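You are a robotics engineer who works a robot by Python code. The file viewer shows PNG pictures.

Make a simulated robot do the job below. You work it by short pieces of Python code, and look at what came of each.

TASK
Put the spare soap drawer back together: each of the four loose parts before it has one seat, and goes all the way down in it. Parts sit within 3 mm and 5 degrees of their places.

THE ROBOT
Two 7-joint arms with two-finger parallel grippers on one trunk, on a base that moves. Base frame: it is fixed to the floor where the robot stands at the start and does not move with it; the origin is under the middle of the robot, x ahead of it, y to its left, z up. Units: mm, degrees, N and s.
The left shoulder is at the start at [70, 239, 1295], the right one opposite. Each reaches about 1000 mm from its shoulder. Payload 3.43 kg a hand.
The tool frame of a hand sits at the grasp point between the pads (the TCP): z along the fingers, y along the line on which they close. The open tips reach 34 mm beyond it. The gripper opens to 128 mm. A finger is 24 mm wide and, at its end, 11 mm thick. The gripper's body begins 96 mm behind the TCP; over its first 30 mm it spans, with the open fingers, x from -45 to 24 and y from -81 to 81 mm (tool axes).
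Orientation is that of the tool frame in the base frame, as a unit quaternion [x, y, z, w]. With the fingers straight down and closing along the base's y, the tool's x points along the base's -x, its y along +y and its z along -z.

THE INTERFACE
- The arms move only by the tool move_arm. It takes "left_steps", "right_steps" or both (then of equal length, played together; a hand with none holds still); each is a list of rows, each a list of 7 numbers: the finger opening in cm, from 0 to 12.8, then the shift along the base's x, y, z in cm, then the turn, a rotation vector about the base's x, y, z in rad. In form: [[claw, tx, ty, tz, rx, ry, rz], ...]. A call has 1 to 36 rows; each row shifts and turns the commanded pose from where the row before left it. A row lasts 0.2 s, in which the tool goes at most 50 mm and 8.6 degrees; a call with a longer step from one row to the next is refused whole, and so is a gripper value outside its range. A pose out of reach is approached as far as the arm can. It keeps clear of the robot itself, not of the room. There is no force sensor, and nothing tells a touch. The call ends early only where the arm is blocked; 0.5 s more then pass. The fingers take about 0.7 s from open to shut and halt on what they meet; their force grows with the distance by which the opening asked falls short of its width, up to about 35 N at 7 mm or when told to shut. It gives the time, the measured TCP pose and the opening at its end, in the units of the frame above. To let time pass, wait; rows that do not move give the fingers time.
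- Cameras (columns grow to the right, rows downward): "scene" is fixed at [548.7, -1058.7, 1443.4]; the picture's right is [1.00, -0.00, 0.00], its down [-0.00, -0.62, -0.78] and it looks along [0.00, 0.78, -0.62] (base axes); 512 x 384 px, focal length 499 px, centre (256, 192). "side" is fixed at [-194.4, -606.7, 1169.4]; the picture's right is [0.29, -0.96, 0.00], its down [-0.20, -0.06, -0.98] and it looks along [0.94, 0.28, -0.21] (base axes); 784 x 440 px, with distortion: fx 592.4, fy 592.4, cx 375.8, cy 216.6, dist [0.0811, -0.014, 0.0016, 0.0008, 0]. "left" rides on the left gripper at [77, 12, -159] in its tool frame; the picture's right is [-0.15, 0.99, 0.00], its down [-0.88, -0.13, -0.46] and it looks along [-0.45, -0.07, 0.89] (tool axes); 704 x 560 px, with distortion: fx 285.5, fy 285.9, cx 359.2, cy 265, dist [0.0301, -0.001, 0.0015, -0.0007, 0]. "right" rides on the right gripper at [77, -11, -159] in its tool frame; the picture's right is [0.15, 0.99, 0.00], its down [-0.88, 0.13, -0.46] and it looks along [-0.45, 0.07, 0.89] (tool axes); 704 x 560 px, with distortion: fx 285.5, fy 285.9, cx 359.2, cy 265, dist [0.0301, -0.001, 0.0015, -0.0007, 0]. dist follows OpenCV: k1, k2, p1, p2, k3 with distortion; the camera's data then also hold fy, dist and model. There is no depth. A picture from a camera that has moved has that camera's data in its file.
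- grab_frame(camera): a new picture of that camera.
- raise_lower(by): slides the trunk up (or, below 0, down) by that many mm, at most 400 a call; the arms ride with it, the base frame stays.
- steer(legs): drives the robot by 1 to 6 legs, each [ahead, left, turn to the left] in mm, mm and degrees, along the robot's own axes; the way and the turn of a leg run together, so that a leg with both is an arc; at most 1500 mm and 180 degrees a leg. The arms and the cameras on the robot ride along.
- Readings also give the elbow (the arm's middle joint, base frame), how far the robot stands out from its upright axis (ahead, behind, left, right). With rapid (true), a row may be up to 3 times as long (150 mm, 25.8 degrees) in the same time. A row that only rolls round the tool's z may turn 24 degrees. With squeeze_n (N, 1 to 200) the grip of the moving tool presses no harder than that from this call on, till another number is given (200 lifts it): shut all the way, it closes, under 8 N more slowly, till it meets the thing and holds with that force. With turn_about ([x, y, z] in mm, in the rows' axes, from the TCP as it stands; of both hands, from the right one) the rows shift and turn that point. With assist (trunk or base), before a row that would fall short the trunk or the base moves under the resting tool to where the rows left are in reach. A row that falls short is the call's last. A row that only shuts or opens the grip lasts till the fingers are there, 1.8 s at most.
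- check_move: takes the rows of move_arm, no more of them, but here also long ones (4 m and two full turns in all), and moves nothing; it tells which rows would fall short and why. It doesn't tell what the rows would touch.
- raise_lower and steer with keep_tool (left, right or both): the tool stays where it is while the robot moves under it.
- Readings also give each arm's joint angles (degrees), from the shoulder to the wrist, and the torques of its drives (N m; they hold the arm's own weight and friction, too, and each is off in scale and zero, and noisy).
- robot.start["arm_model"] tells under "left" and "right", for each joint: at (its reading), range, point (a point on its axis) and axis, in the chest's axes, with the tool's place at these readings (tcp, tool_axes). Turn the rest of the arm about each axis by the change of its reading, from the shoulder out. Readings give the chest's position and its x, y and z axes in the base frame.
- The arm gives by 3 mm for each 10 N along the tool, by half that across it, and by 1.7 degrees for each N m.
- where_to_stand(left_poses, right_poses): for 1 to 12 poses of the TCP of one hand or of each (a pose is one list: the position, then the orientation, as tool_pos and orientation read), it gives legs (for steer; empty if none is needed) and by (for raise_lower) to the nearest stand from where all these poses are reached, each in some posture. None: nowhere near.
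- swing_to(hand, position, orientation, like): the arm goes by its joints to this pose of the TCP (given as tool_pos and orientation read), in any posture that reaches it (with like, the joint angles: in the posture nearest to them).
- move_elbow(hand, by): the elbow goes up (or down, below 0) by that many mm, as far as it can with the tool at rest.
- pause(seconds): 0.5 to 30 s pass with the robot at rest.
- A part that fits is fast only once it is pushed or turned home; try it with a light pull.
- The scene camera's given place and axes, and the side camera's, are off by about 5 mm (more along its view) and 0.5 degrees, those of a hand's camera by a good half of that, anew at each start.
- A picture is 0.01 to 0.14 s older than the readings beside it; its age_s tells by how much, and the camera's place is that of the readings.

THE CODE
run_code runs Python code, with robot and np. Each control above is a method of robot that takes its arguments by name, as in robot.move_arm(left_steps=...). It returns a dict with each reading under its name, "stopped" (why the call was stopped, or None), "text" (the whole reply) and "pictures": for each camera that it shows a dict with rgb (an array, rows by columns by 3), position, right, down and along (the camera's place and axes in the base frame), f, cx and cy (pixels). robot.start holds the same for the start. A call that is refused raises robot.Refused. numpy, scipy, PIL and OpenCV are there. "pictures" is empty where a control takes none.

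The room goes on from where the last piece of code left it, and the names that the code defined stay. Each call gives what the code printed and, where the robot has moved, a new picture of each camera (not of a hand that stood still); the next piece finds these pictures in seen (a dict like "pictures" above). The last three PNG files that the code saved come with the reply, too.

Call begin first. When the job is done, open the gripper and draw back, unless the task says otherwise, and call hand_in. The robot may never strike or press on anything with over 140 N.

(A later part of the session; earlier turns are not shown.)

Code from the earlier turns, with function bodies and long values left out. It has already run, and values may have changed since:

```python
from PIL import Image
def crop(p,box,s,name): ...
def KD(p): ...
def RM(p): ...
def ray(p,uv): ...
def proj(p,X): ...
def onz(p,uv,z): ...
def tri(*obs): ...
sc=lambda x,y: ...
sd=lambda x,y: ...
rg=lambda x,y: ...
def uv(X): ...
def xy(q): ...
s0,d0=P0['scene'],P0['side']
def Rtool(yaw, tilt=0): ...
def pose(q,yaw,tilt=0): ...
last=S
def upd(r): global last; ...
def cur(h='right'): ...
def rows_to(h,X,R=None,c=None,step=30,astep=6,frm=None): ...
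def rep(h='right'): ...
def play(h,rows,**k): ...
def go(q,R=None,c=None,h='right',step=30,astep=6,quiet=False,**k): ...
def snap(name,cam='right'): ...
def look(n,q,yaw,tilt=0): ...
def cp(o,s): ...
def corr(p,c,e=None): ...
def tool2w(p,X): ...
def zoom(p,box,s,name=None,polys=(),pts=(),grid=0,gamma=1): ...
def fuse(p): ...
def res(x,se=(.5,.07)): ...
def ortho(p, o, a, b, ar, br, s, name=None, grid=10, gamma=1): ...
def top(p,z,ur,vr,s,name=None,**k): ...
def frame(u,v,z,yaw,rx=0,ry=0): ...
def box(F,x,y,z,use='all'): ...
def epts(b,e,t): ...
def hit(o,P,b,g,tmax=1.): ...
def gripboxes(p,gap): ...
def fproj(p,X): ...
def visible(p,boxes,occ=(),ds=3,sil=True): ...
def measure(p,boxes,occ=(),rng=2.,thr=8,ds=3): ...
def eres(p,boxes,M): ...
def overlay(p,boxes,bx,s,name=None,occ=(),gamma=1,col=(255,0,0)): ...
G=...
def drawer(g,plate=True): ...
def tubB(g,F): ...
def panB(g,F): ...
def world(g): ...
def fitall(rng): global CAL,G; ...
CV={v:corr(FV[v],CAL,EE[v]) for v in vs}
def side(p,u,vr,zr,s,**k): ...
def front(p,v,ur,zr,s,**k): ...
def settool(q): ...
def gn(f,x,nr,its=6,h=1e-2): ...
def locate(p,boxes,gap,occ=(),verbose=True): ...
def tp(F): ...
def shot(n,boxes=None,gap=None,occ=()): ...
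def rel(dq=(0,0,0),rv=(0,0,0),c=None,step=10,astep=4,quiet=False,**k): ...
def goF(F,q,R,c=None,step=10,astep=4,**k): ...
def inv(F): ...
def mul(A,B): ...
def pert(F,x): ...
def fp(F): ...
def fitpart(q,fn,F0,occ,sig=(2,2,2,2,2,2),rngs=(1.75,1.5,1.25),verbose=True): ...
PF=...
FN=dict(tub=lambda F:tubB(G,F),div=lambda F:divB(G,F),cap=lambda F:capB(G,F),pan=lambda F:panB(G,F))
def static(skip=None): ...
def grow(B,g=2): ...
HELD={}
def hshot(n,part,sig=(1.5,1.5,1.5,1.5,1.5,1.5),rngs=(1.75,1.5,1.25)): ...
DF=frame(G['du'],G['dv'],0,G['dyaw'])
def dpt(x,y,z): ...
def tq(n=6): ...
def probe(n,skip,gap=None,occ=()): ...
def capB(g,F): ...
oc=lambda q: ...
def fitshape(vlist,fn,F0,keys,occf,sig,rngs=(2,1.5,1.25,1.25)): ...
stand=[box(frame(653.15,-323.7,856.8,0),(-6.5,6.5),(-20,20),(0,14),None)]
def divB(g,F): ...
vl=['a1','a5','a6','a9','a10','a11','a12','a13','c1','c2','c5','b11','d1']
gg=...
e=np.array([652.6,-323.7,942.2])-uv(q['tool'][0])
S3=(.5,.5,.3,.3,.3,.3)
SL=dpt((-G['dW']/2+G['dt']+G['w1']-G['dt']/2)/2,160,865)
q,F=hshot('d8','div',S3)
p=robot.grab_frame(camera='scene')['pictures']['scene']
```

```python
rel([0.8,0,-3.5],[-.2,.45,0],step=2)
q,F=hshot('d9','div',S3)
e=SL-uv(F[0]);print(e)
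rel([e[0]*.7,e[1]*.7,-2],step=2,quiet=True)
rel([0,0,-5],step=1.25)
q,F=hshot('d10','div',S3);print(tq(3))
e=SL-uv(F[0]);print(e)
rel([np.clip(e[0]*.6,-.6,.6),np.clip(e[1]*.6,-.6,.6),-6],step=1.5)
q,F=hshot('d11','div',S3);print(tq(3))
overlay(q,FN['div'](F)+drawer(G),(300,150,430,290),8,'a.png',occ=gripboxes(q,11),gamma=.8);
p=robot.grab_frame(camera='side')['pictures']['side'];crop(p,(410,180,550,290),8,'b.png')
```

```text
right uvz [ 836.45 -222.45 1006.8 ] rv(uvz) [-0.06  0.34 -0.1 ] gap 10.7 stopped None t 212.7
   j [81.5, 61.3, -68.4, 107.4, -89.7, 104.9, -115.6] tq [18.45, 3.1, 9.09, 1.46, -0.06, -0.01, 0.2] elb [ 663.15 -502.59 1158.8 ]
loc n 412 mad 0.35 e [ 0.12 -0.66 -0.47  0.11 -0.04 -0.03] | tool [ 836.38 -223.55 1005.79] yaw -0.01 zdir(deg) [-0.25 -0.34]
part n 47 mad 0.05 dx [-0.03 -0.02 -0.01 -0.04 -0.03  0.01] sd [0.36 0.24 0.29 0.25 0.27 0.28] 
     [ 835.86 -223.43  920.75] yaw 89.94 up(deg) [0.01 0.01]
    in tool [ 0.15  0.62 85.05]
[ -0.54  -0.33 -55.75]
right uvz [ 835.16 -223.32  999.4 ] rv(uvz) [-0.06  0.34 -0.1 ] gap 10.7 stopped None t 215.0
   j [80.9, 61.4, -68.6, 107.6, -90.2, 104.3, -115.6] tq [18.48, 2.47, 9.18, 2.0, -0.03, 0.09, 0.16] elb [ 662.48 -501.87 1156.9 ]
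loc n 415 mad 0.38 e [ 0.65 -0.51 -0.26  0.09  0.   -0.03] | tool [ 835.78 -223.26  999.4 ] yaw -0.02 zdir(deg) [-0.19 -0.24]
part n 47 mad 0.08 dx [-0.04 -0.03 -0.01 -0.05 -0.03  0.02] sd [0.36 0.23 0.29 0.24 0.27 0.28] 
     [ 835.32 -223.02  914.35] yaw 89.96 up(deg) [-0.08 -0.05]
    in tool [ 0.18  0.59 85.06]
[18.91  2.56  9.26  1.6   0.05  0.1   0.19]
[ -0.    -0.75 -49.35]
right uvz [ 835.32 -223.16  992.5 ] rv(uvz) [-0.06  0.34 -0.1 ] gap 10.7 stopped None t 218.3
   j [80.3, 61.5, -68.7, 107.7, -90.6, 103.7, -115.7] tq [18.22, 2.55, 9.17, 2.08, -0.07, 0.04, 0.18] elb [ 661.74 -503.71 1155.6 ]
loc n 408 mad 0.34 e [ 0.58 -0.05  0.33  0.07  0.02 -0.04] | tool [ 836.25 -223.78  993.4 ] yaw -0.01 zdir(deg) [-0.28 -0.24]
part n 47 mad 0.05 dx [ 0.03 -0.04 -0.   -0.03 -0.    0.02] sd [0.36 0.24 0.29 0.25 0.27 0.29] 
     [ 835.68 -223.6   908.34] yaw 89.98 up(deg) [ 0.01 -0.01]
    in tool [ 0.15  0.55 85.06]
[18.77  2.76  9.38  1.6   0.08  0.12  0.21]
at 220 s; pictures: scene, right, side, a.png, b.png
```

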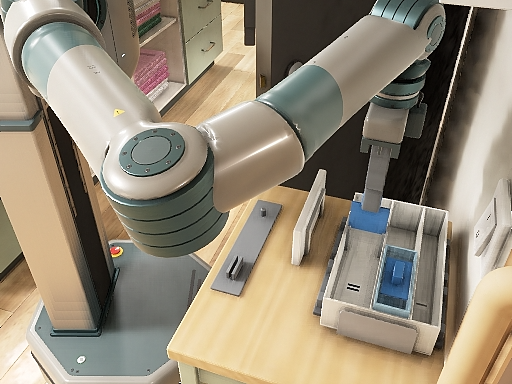

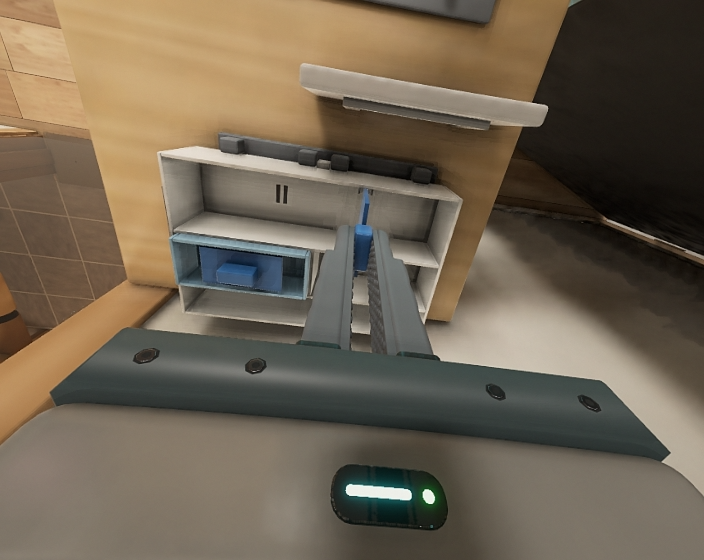

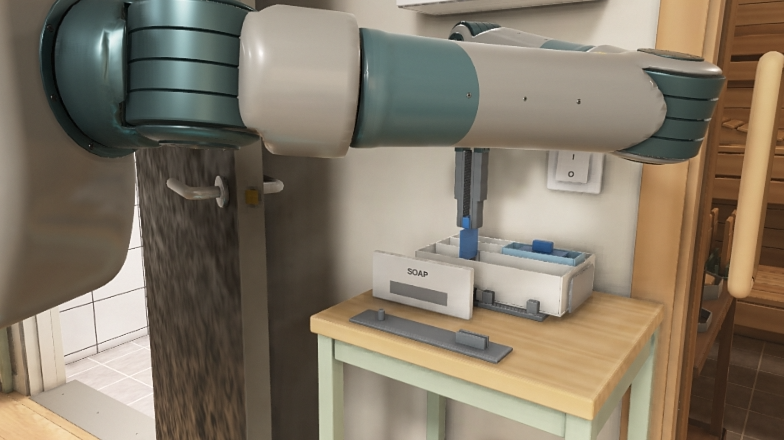

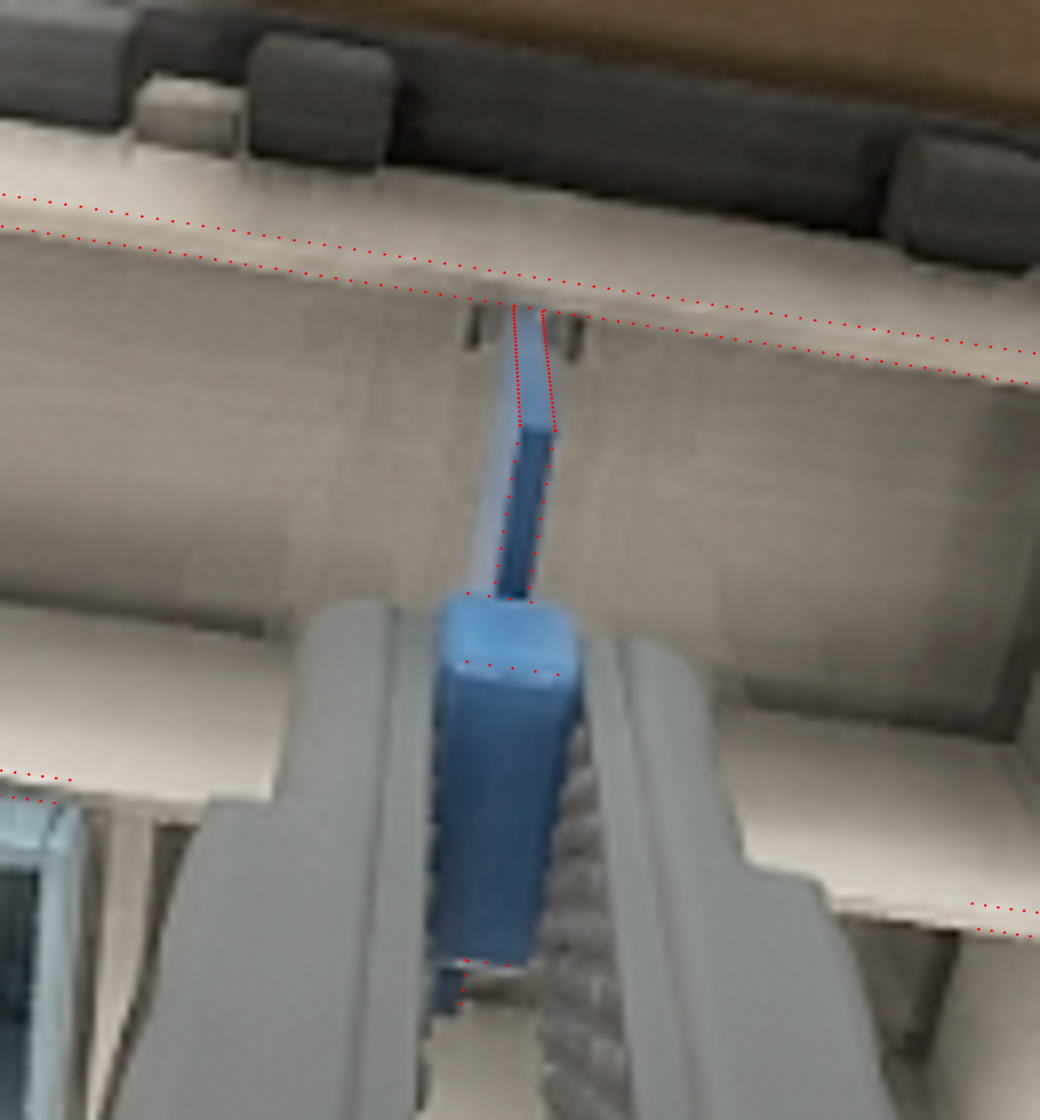

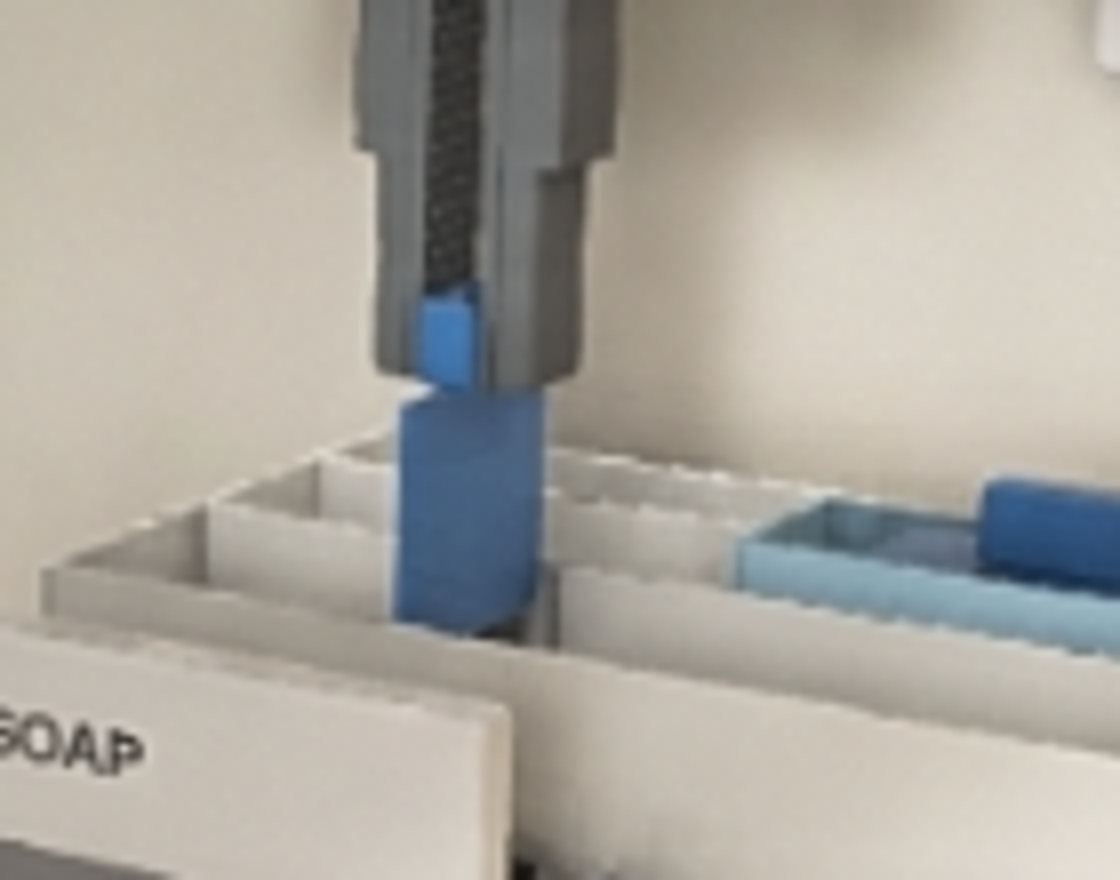

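```python
oc=lambda q:grow(FN['div'](mul(q['tool'],HELD['div'])))
def down(part,target,steps,base,pre,gain=.5):
    oc=lambda q:grow(FN[part](mul(q['tool'],HELD[part])))
    e=np.zeros(3)
    for i,dz in enumerate(steps):
        rel([np.clip(e[0]*gain,-.6,.6),np.clip(e[1]*gain,-.6,.6),-dz],step=1.5,quiet=True)
        t=tq(3);p=snap(pre+str(i));q=locate(p,static(part),last['right_finger_gap'],oc,verbose=False);CV[pre+str(i)]=q
        F=mul(q['tool'],HELD[part]);e=target-uv(F[0])
        print(dz,'part',*fp(F),'tq',t)
        if t[0]<base-3 or last['stopped']: print('load');break
    return q
q=down('div',SL,[8,10,10,10,4,2,2,2,2],18.5,'dd')
q,F=hshot('d12','div',S3)
overlay(q,FN['div'](F)+drawer(G),(300,150,430,290),8,'a.png',occ=gripboxes(q,11),gamma=.8);
p=robot.grab_frame(camera='side')['pictures']['side'];crop(p,(410,180,550,290),8,'b.png')
```

```text
8 part [ 836.06 -223.96  900.87] yaw 89.97 up(deg) [-0.09 -0.01] tq [18.71  3.17  9.46  1.66  0.06  0.09  0.19]
10 part [ 835.77 -223.66  891.15] yaw 89.95 up(deg) [-0.03 -0.06] tq [18.97  3.63  9.21  1.82  0.09  0.1   0.23]
10 part [ 835.25 -223.38  880.59] yaw 89.96 up(deg) [-0.01 -0.05] tq [18.67  3.58  9.28  1.93  0.08  0.12  0.18]
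10 part [ 835.51 -223.44  870.94] yaw 89.96 up(deg) [-0.05 -0.07] tq [18.86  3.88  9.56  1.85  0.08  0.12  0.2 ]
4 part [ 835.6  -223.51  867.37] yaw 89.95 up(deg) [-0.03 -0.07] tq [18.78  4.07  9.27  1.96  0.08  0.14  0.17]
2 part [ 835.86 -223.89  864.9 ] yaw 89.97 up(deg) [-0.07 -0.11] tq [18.45  4.41  9.45  2.08  0.02  0.2   0.2 ]
2 part [ 835.61 -223.3   863.09] yaw 89.95 up(deg) [-0.02 -0.04] tq [18.7   4.15  9.53  2.04  0.04  0.16  0.19]
2 part [ 835.27 -223.89  862.05] yaw 89.96 up(deg) [-0.05 -0.13] tq [17.26  4.    8.12  1.72 -0.08  0.23  0.19]
2 part [ 835.24 -223.79  862.06] yaw 89.92 up(deg) [-0.05  0.1 ] tq [15.4   3.23  6.96  1.89  0.17 -0.12  0.17]
load
loc n 312 mad 0.17 e [ 0.59 -0.72 -0.76  0.06 -0.01 -0.02] | tool [ 835.71 -223.77  947.12] yaw -0.07 zdir(deg) [-0.22 -0.35]
part n 14 mad 0.09 dx [-0.07  0.01 -0.01 -0.   -0.03 -0.01] sd [0.36 0.31 0.29 0.27 0.27 0.29] 
     [ 835.16 -223.74  862.05] yaw 89.90 up(deg) [-0.08  0.1 ]
    in tool [ 0.22  0.56 85.07]
at 245 s; pictures: scene, right, side, a.png, b.png
```

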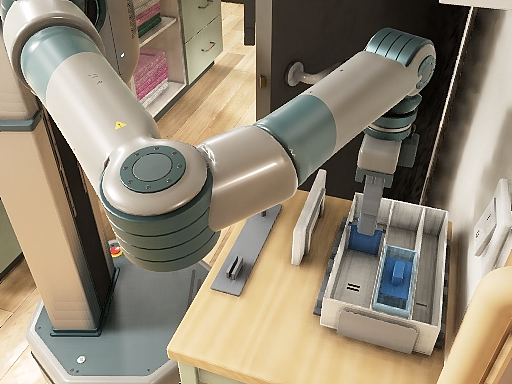

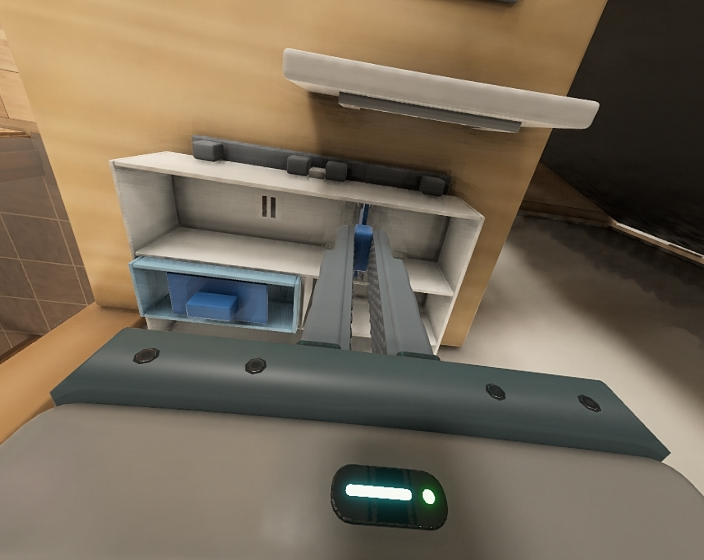

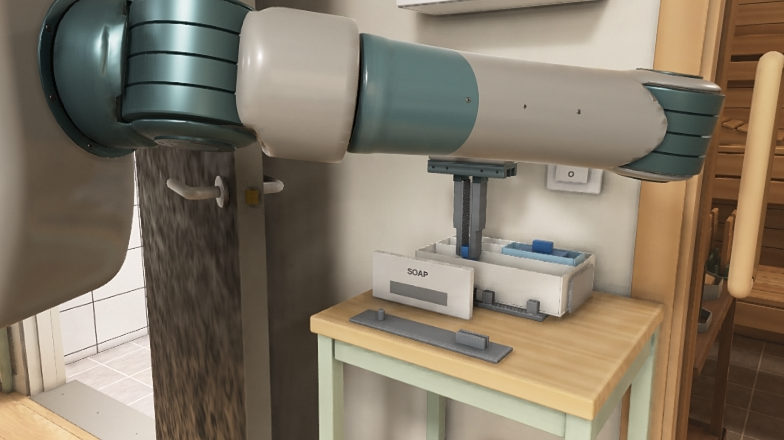

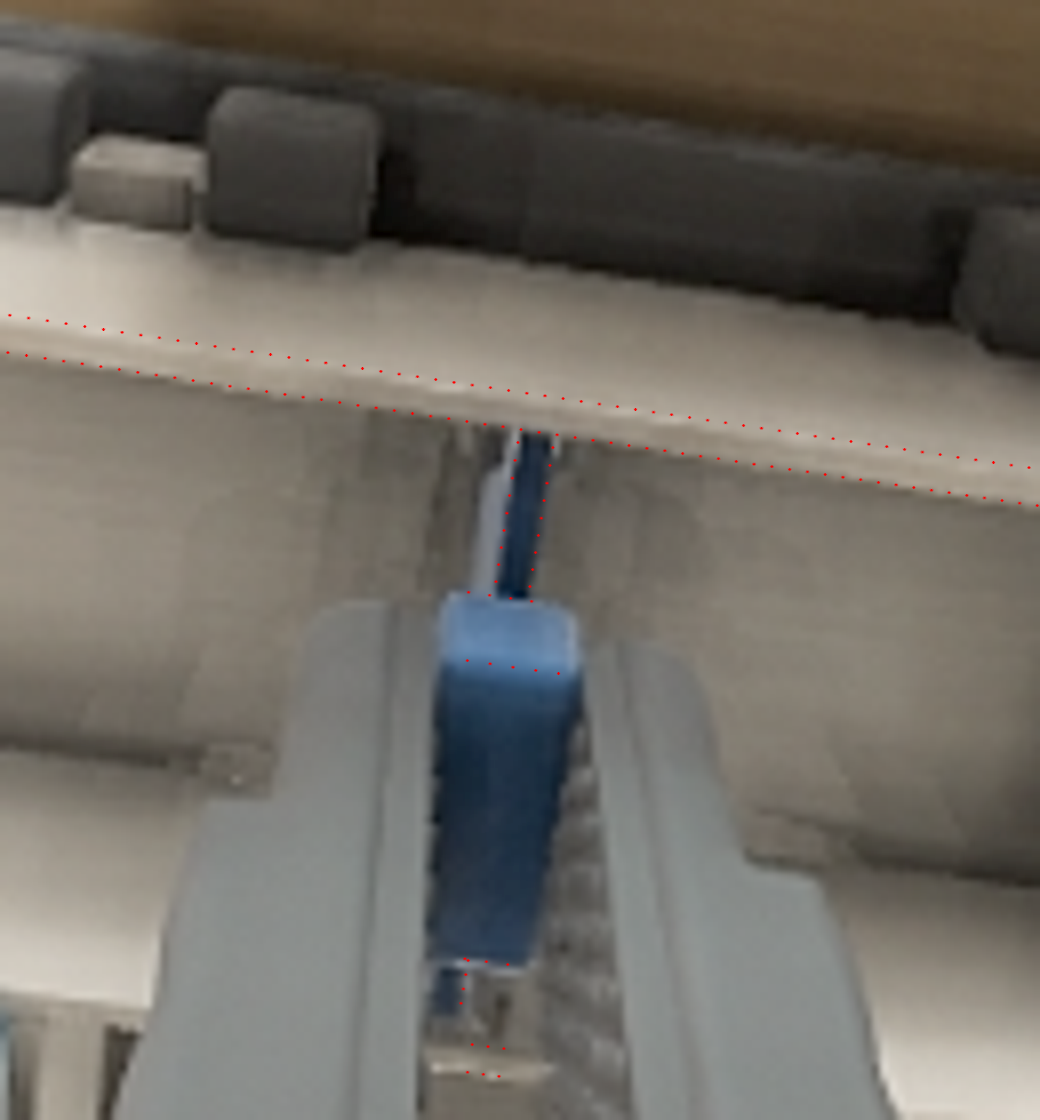

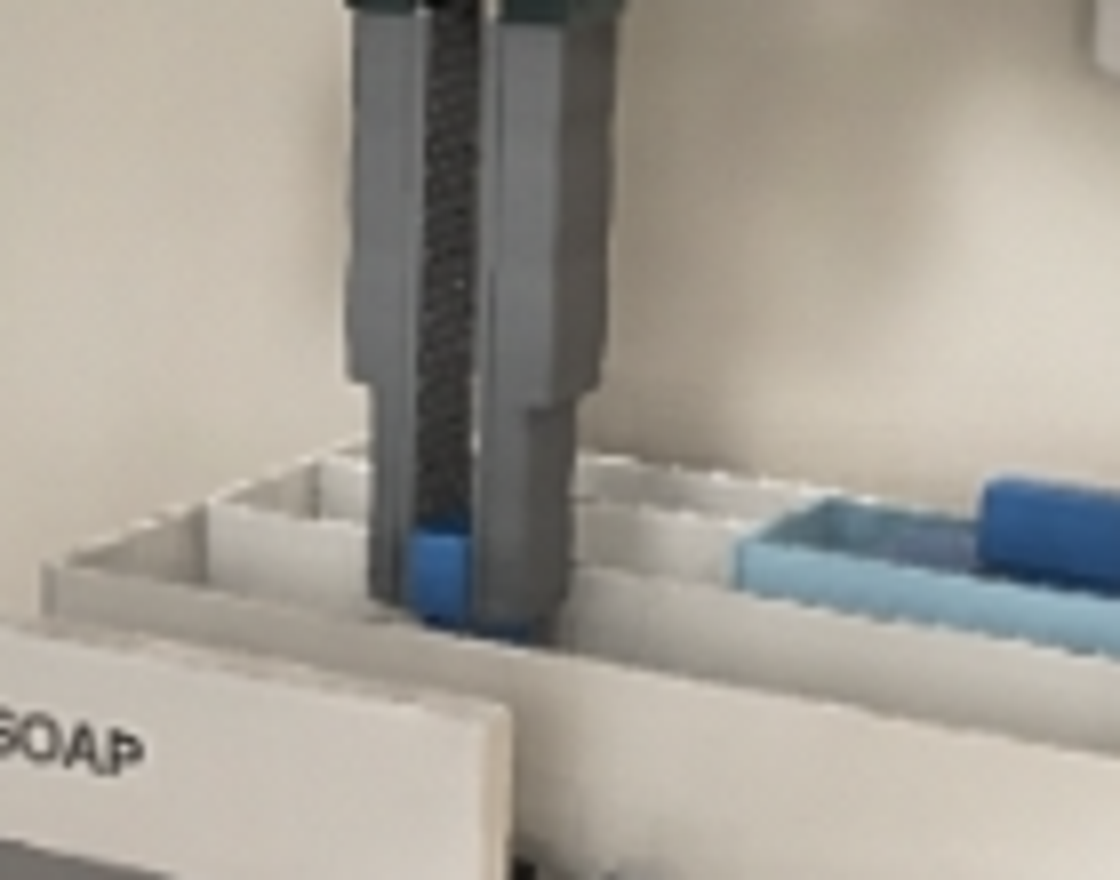

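```python
PF['div']=F
rel([0,0,2],quiet=True); rel(c=3.0)
rel([0,0,40],step=5)
q=shot('d13',static())
goF(q['tool'],[850,-330,990],Rtool(0),step=12)
go([870,-440,985],Rtool(0),step=15,c=0)
go([870,-440,935],Rtool(0),step=10)
q=shot('e1',static())
go([890,-410,975],Rtool(0),step=10)
q=shot('e2',static())
zoom(CV['e1'],(370,90,520,330),5.5,'a.png',gamma=.8);zoom(CV['e2'],(340,90,490,330),5.5,'b.png',gamma=.8)
Image.fromarray(np.vstack([front(CV['e1'],-391,(815,945),(845,925),8),front(s0,-391+1,(820,950),(841,921),8)])).save('c.png')
```

```text
right uvz [ 836.82 -224.76  946.1 ] rv(uvz) [-0.15  0.21  0.01] gap 29.6 stopped None t 245.6
   j [75.6, 62.0, -70.1, 108.2, -94.2, 99.0, -116.3] tq [18.59, 4.89, 9.58, 2.48, 0.14, 0.16, 0.24] elb [ 655.09 -507.15 1137.3 ]
right uvz [ 834.2  -224.81  984.9 ] rv(uvz) [-0.15  0.21  0.01] gap 29.6 stopped None t 247.6
   j [79.0, 61.7, -68.3, 108.1, -91.2, 103.2, -115.8] tq [19.09, 3.55, 9.16, 2.08, 0.13, 0.15, 0.17] elb [ 660.58 -505.27 1149.7 ]
loc n 423 mad 0.3 e [ 0.76 -0.11  0.5   0.07  0.01  0.05] | tool [ 834.88 -224.61  985.86] yaw 0.02 zdir(deg) [-0.23 -0.24]
right uvz [ 851.11 -329.16  991.  ] rv(uvz) [-0.04  0.23  0.01] gap 29.6 stopped None t 250.4
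   j [77.5, 71.4, -66.4, 103.0, -91.2, 102.4, -130.4] tq [16.28, 4.99, 9.13, 1.64, -0.02, 0.16, 0.15] elb [ 612.97 -557.93 1159.  ]
right uvz [ 867.85 -439.8   983.1 ] rv(uvz) [ 0.24 -0.08 -0.1 ] gap 0.0 stopped None t 252.5
   j [75.0, 78.6, -65.3, 92.9, -92.4, 99.8, -147.6] tq [13.75, 6.44, 9.72, 1.94, -0.08, 0.16, 0.19] elb [ 568.79 -593.14 1163.2 ]
right uvz [ 871.08 -440.91  936.2 ] rv(uvz) [-0.45 -0.08  0.48] gap 0.0 stopped None t 254.1
   j [73.3, 78.9, -70.7, 93.0, -93.5, 93.0, -148.1] tq [12.97, 6.36, 9.61, 1.27, 0.13, 0.11, 0.18] elb [ 567.99 -592.04 1160.7 ]
loc n 299 mad 0.21 e [-0.03 -0.14 -0.25  0.07 -0.03 -0.02] | tool [ 871.07 -441.74  936.13] yaw 0.39 zdir(deg) [ 0.06 -0.3 ]
right uvz [ 889.68 -409.71  975.4 ] rv(uvz) [-0.13  0.09 -0.21] gap 0.0 stopped None t 256.4
   j [77.5, 74.1, -68.5, 90.8, -93.6, 99.5, -145.1] tq [16.26, 4.5, 9.48, 1.67, 0.0, 0.23, 0.1] elb [ 592.56 -572.42 1158.  ]
loc n 491 mad 0.15 e [ 0.18 -0.49 -0.14  0.1  -0.01 -0.02] | tool [ 890.45 -410.29  975.92] yaw -0.19 zdir(deg) [-0.02 -0.3 ]
at 257 s; pictures: scene, right, side, a.png, b.png, c.png
```

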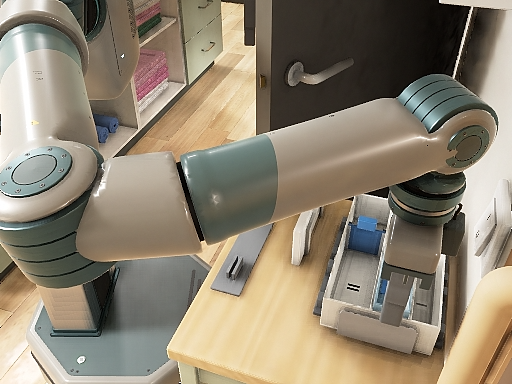

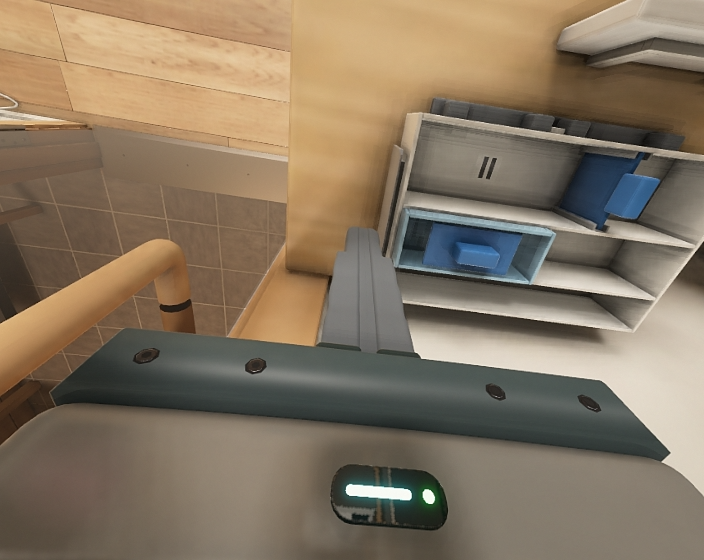

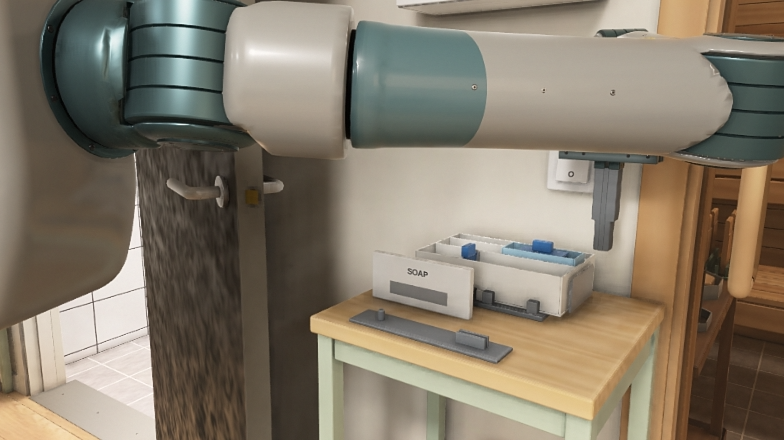

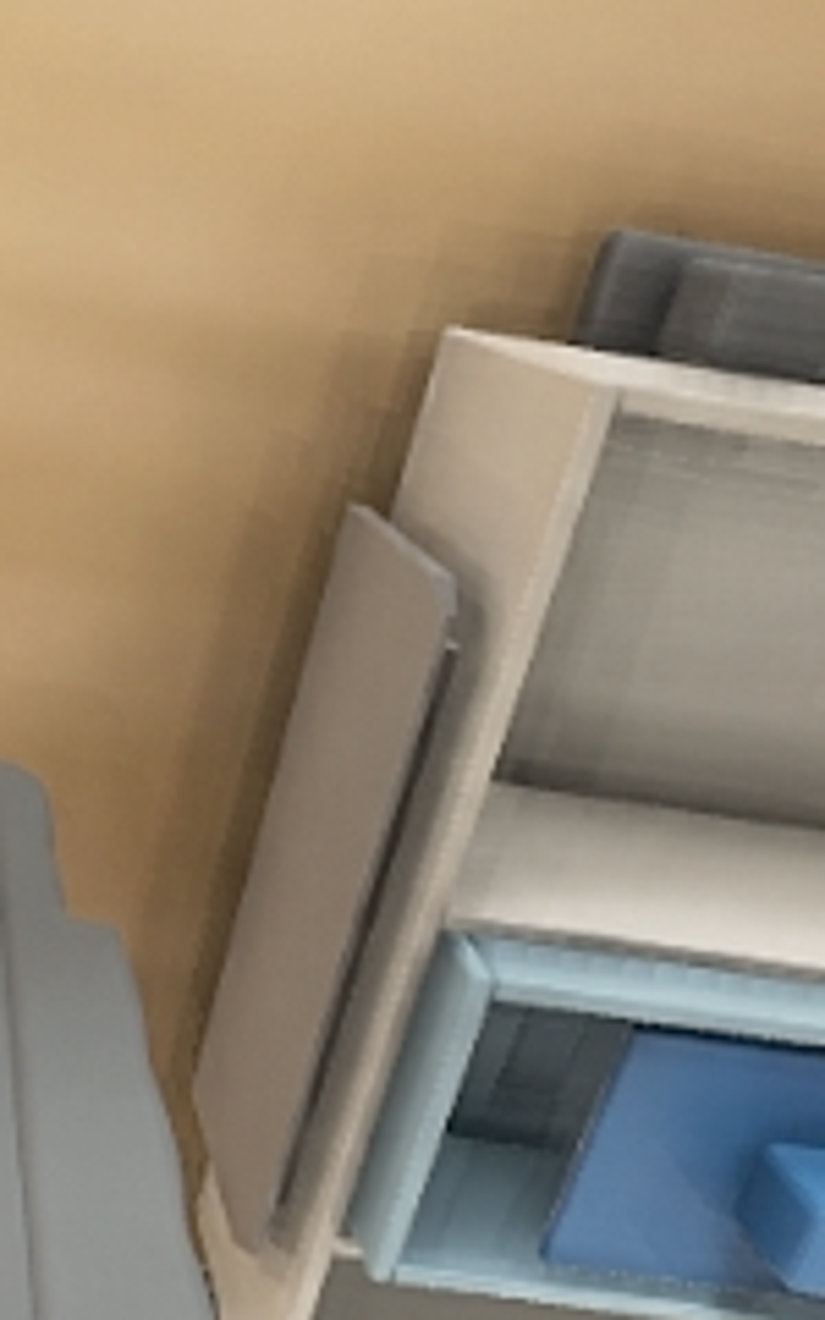

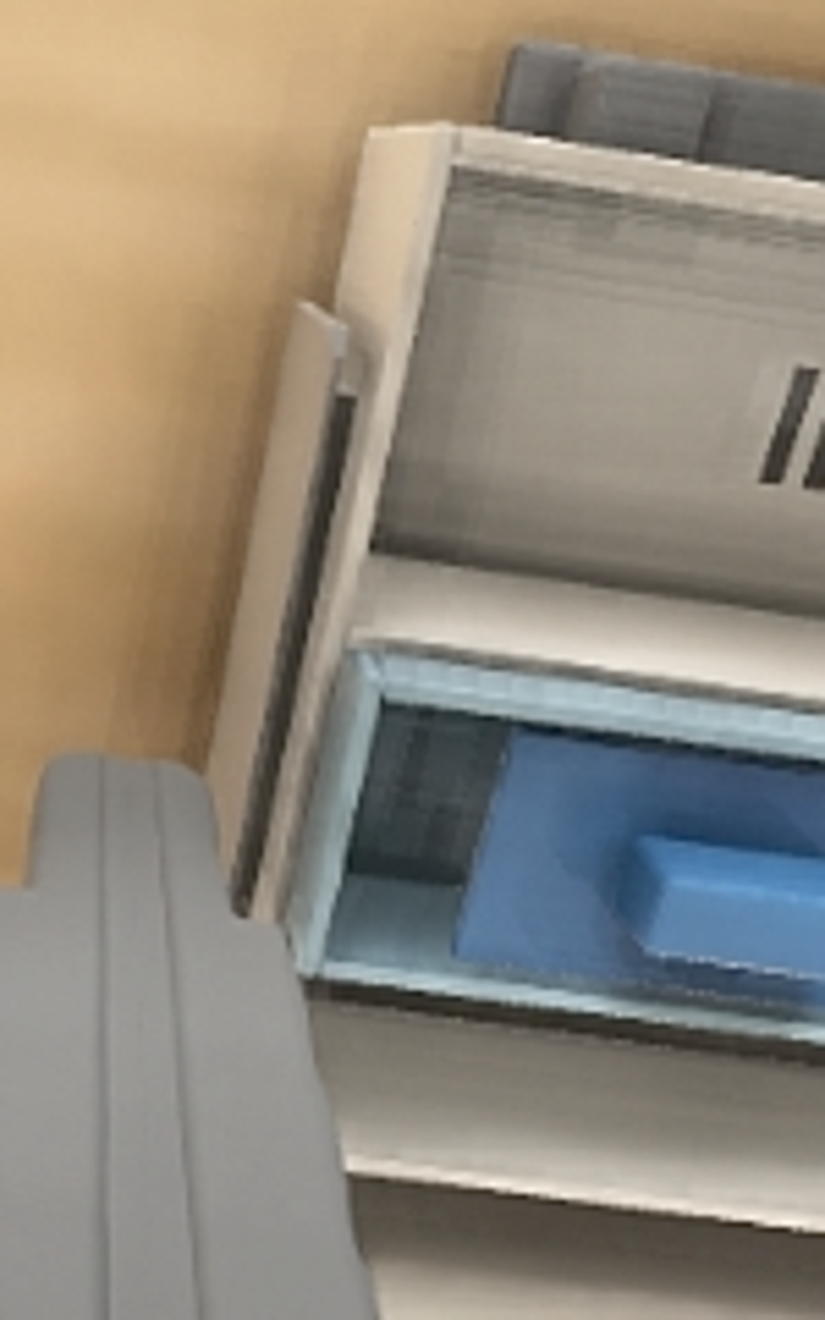

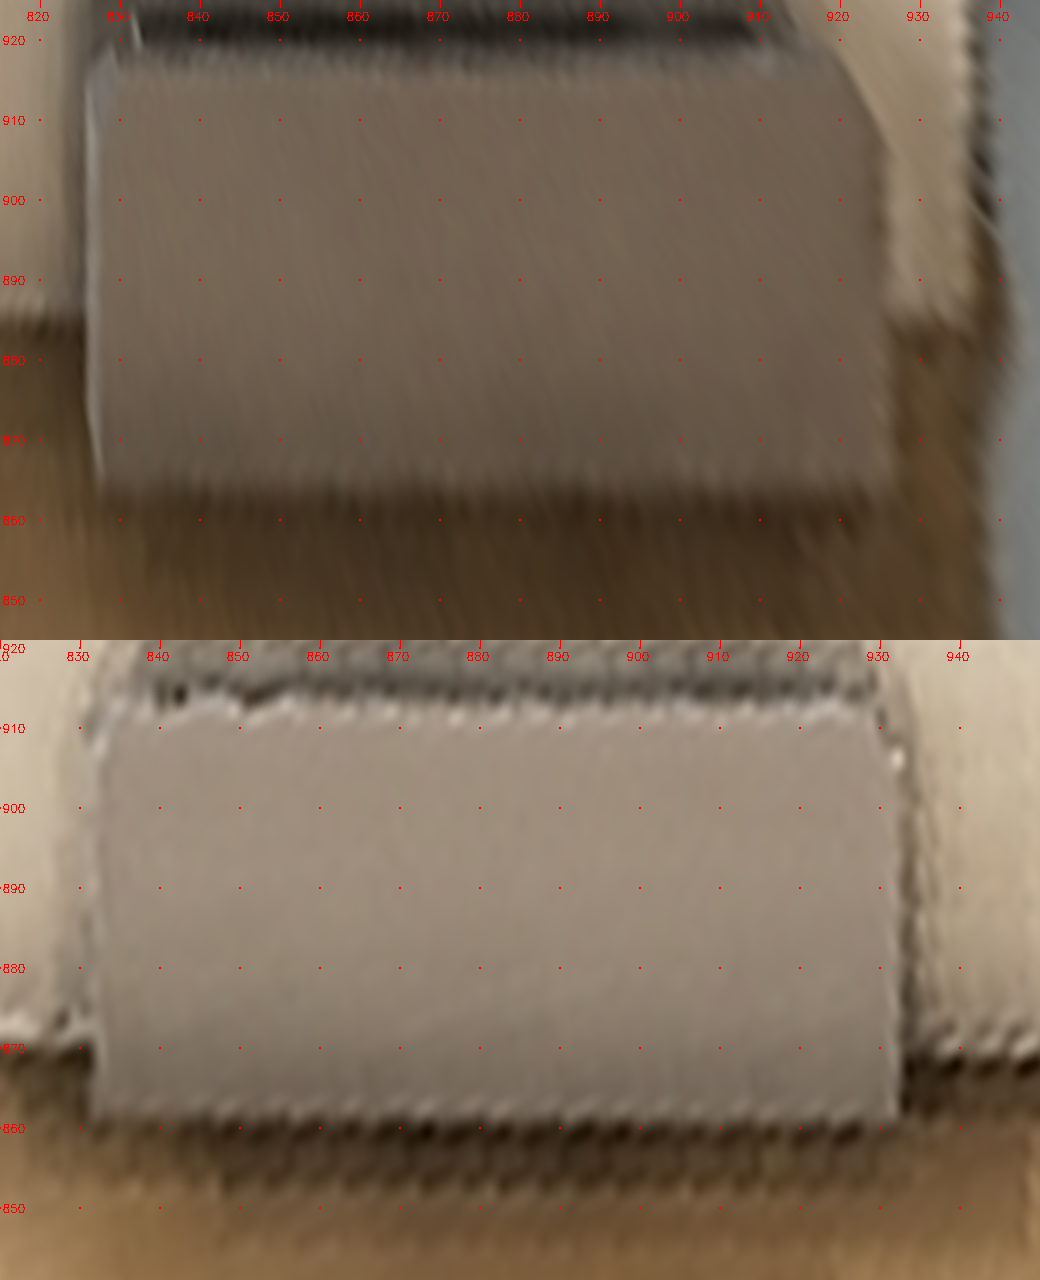

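```python
go([850,-440,980],Rtool(-20),step=12)
go([850,-466,960],Rtool(-90),step=12,astep=5)
go([852,-466,915],Rtool(-90),step=10)
q=shot('e3',static())
go([840,-440,985],Rtool(-90),step=15)
go([835,-320,985],Rtool(0),step=15,astep=5)
go([845,-300,968],Rtool(0),step=10)
q=shot('e4',static())
go([829,-190,970],Rtool(0),step=15)
q=shot('e5',static())
top(CV['e3'],912,(815,945),(-402,-372),11,'a.png',grid=5,gamma=.8)
zoom(CV['e4'],(420,30,704,170),5.5,'b.png',gamma=.7)
top(CV['e5'],912,(722,772),(-265,-125),9,'c.png',grid=5,gamma=.8);
```

```text
right uvz [ 849.75 -438.81  978.9 ] rv(uvz) [ -0.08  -0.25 -20.15] gap 0.0 stopped None t 258.5
   j [75.6, 81.0, -67.5, 97.2, -91.6, 98.3, -125.3] tq [12.89, 6.05, 10.0, 1.71, 0.07, 0.2, 0.15] elb [ 552.05 -603.52 1169.6 ]
right uvz [ 851.53 -466.53  961.  ] rv(uvz) [  0.08   0.27 -89.49] gap 0.0 stopped None t 261.8
   j [71.5, 82.7, -65.9, 94.7, -91.7, 95.7, -60.1] tq [11.27, 8.22, 9.69, 2.01, 0.06, 0.03, 0.22] elb [ 541.85 -608.28 1168.8 ]
right uvz [ 849.06 -466.74  914.8 ] rv(uvz) [  0.04  -0.25 -90.06] gap 0.0 stopped None t 263.2
   j [66.9, 83.0, -68.0, 95.1, -93.1, 88.9, -59.3] tq [11.18, 10.03, 9.44, 2.01, 0.03, 0.02, 0.19] elb [ 536.99 -610.16 1160.  ]
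loc n 99 mad 0.12 e [-0.16 -0.15  0.15  0.01  0.   -0.01] | tool [ 849.46 -466.54  915.33] yaw -90.09 zdir(deg) [ 0.26 -0.01]
right uvz [ 842.03 -438.49  984.4 ] rv(uvz) [ -0.23  -0.17 -90.06] gap 0.0 stopped None t 265.4
   j [71.8, 81.6, -63.1, 98.8, -91.5, 99.2, -54.6] tq [12.36, 6.75, 9.87, 1.58, 0.08, 0.13, 0.18] elb [ 548.34 -601.3  1171.6 ]
right uvz [ 836.09 -321.41  985.4 ] rv(uvz) [ 0.    0.   -0.33] gap 0.0 stopped None t 269.7
   j [75.5, 72.0, -64.0, 106.6, -91.0, 102.7, -127.1] tq [16.08, 4.75, 9.17, 2.06, 0.18, 0.23, 0.21] elb [ 605.11 -559.67 1149.2 ]
right uvz [ 843.28 -300.44  967.9 ] rv(uvz) [0.11 0.02 0.03] gap 0.0 stopped None t 270.8
   j [74.4, 69.2, -64.8, 105.7, -92.5, 101.5, -126.1] tq [15.96, 5.26, 9.46, 2.26, -0.02, 0.07, 0.25] elb [ 620.37 -546.52 1139.7 ]
loc n 405 mad 0.17 e [ 1.24  0.2  -0.37 -0.03  0.03 -0.02] | tool [ 844.29 -299.22  967.99] yaw 0.09 zdir(deg) [0.02 0.11]
right uvz [ 829.83 -189.21  970.6 ] rv(uvz) [0.11 0.02 0.03] gap 0.0 stopped None t 273.4
   j [75.9, 57.4, -65.2, 109.0, -93.3, 104.4, -111.6] tq [20.15, 3.28, 9.27, 1.97, 0.21, 0.07, 0.24] elb [ 676.35 -484.02 1128.4 ]
loc n 360 mad 0.25 e [ 0.22  0.11 -0.22  0.02 -0.04 -0.02] | tool [ 830.46 -188.5   970.25] yaw 0.05 zdir(deg) [-0.03  0.04]
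at 274 s; pictures: scene, right, side, a.png, b.png, c.png
```

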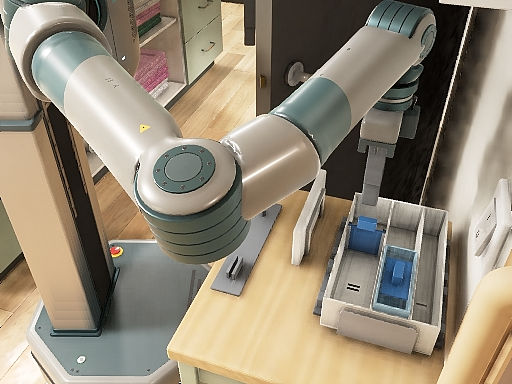

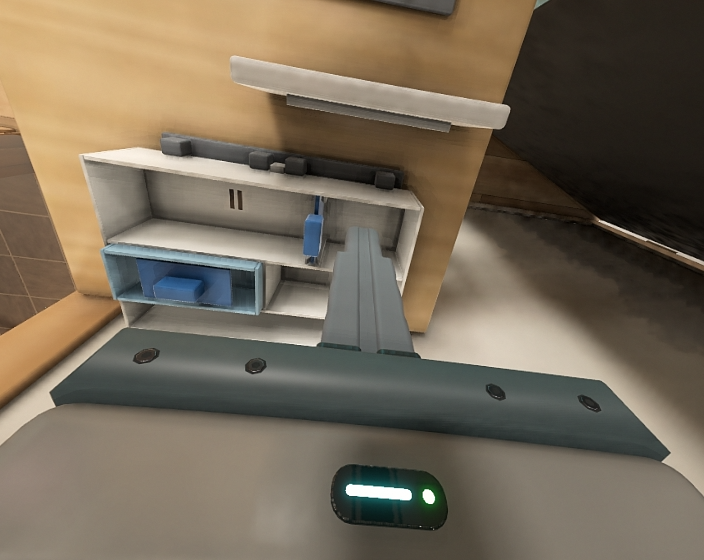

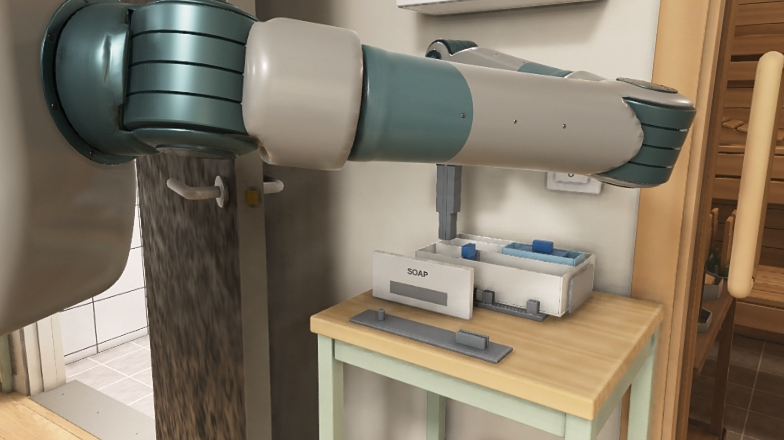

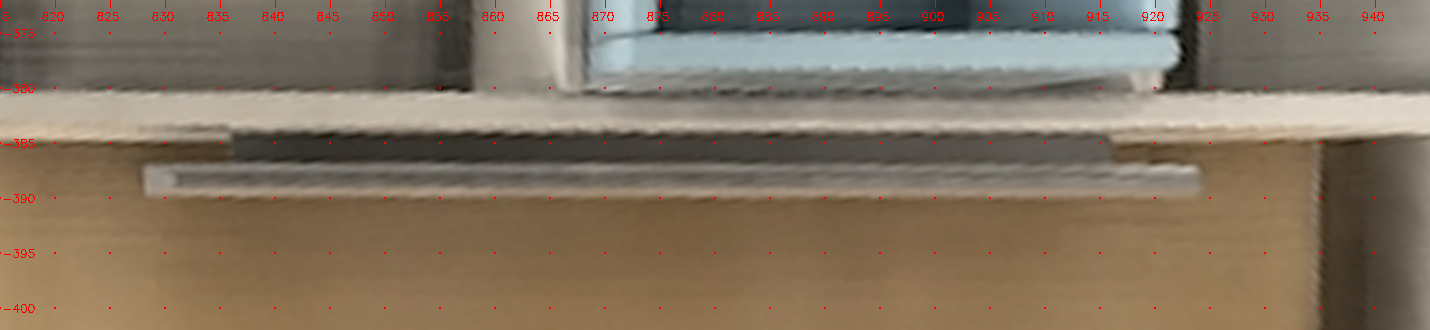

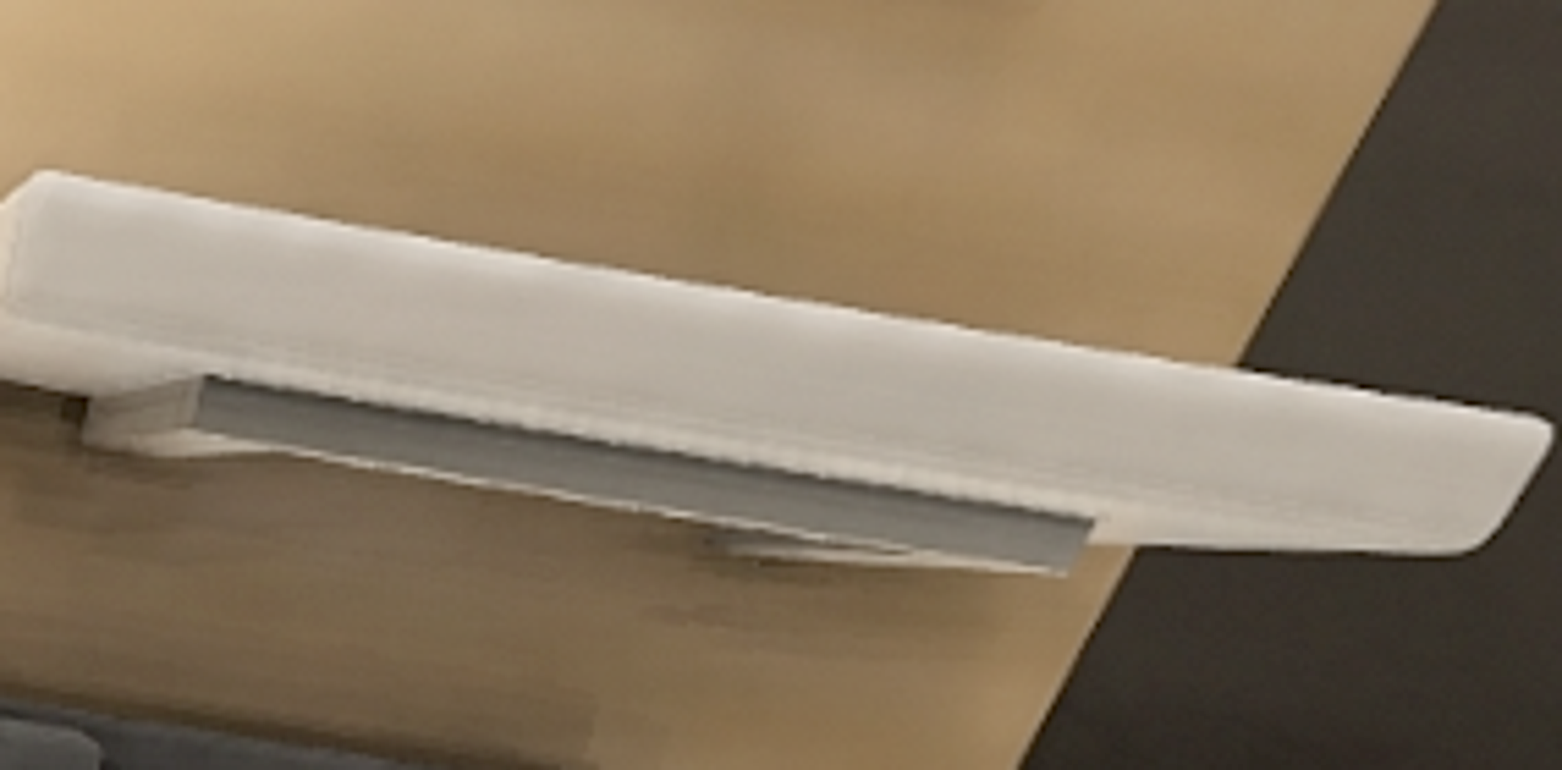

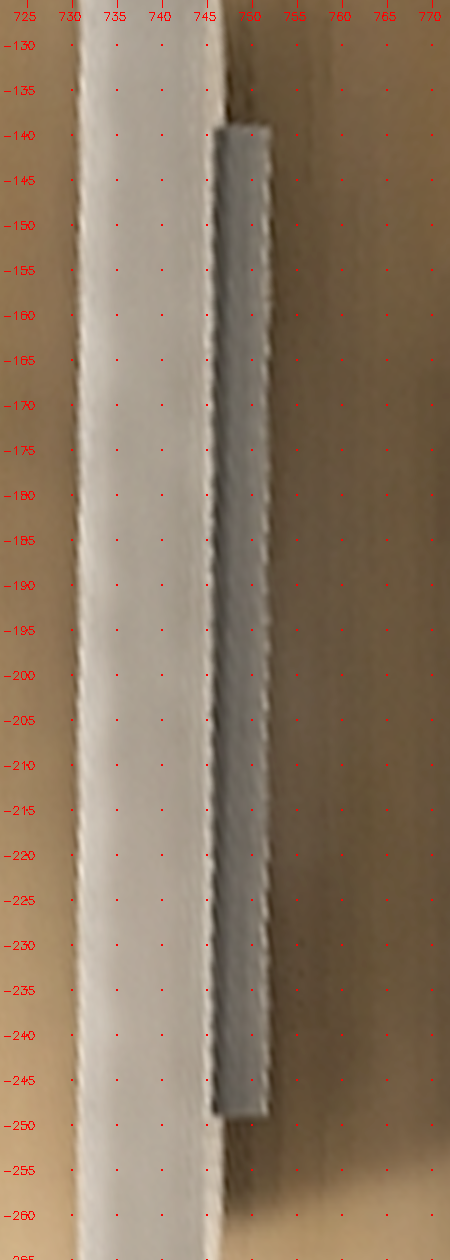

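```python
G.update(nt=14,nL=169.5,nH=75,sD=6.2,sz=59,sL=110,rb=0.5,ri=42.3)
def panB(g,F):
    t=g['nt']/2;L=g['nL']/2;r=.6
    return [box(F,(-t+r,t-r),(-L+r,L-r),(r,g['nH']-r)),box(F,(t,t+g['sD']),(-g['sL']/2,g['sL']/2),(g['sz']-5,g['sz']),'top'),box(F,(t+.7,t+g['sD']),(-g['sL']/2,-g['ri']),(g['rb'],g['sz']-5.7),'nobot'),box(F,(t+.7,t+g['sD']),(g['ri'],g['sL']/2),(g['rb'],g['sz']-5.7),'nobot')]
vl=['a3','a4','a5','a6','a9','a10','a11','a12','a13','b14','b19','c7','c20','d1','d8','d12','d13','e2','e4','e5']
F,gg=fitshape(vl,panB,frame(738.5,-194.2,853,0),['nt','nL','nH','sD','sz','sL','ri'],lambda v:gripboxes(CV[v],128 if v[0] in 'ab' else 20)+drawer(G),[2,2,.5,1,1,1],rngs=(1.5,1.5,1.25))
G.update(gg);PF['pan']=F
def plB(g,F):
    return [box(F,(-g['pW']/2,g['pW']/2),(g['pf'],g['pb']),(g['pbot'],g['ptop']))]
G.update(pW=100,pf=-6.1,pb=-3.1,ptop=908,pbot=861)
F2,gg=fitshape(['a2','a3','a7','a8','e1','e2','e3','b5','b6'],plB,DF,['pW','pf','pb','ptop','pbot'],lambda v:gripboxes(CV[v],128 if v in('a2','a3','a7','a8','b6') else 0)+drawer(G)[:-1],[1,.01,.01,.01,.01,.01],rngs=(1.5,1.25))
Image.fromarray(np.vstack([overlay(CV['a4'],FN['pan'](F),(290,0,600,90),5),overlay(CV['e5'],FN['pan'](F),(215,45,525,145),5),overlay(CV['a3'],FN['pan'](F),(394,0,704,90),5)])).save('a.png')
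Image.fromarray(np.hstack([top(CV[v],853,(900,1020),(-520,-340),4) for v in('a2','e2','e3')])).save('b.png')
zoom(CV['e3'],(250,40,704,400),3,'c.png');
```

```text
n 5417 mad 0.14493107407967667 {'nt': np.float64(13.63), 'nL': np.float64(169.26), 'nH': np.float64(74.41), 'sD': np.float64(5.98), 'sz': np.float64(55.75), 'sL': np.float64(111.98), 'ri': np.float64(42.78)} [0.02 0.05 0.12 0.05 0.02 0.01 0.04 0.09 0.16 0.05 0.14 0.14 0.1 ] [ 738.47 -194.18  852.93] yaw -0.07 up(deg) [ 0.   -0.07]
n 1156 mad 0.11533876250838905 {'pW': np.float64(100.75), 'pf': np.float64(-6.09), 'pb': np.float64(-3.16), 'ptop': np.float64(907.43), 'pbot': np.float64(859.89)} [0.35 0.01 0.01 0.01 0.01 0.01 0.64 0.16 0.16 0.26 0.57] [ 878.36 -383.83   -0.  ] yaw -0.08 up(deg) [ 0. -0.]
at 274 s; pictures: a.png, b.png, c.png
```

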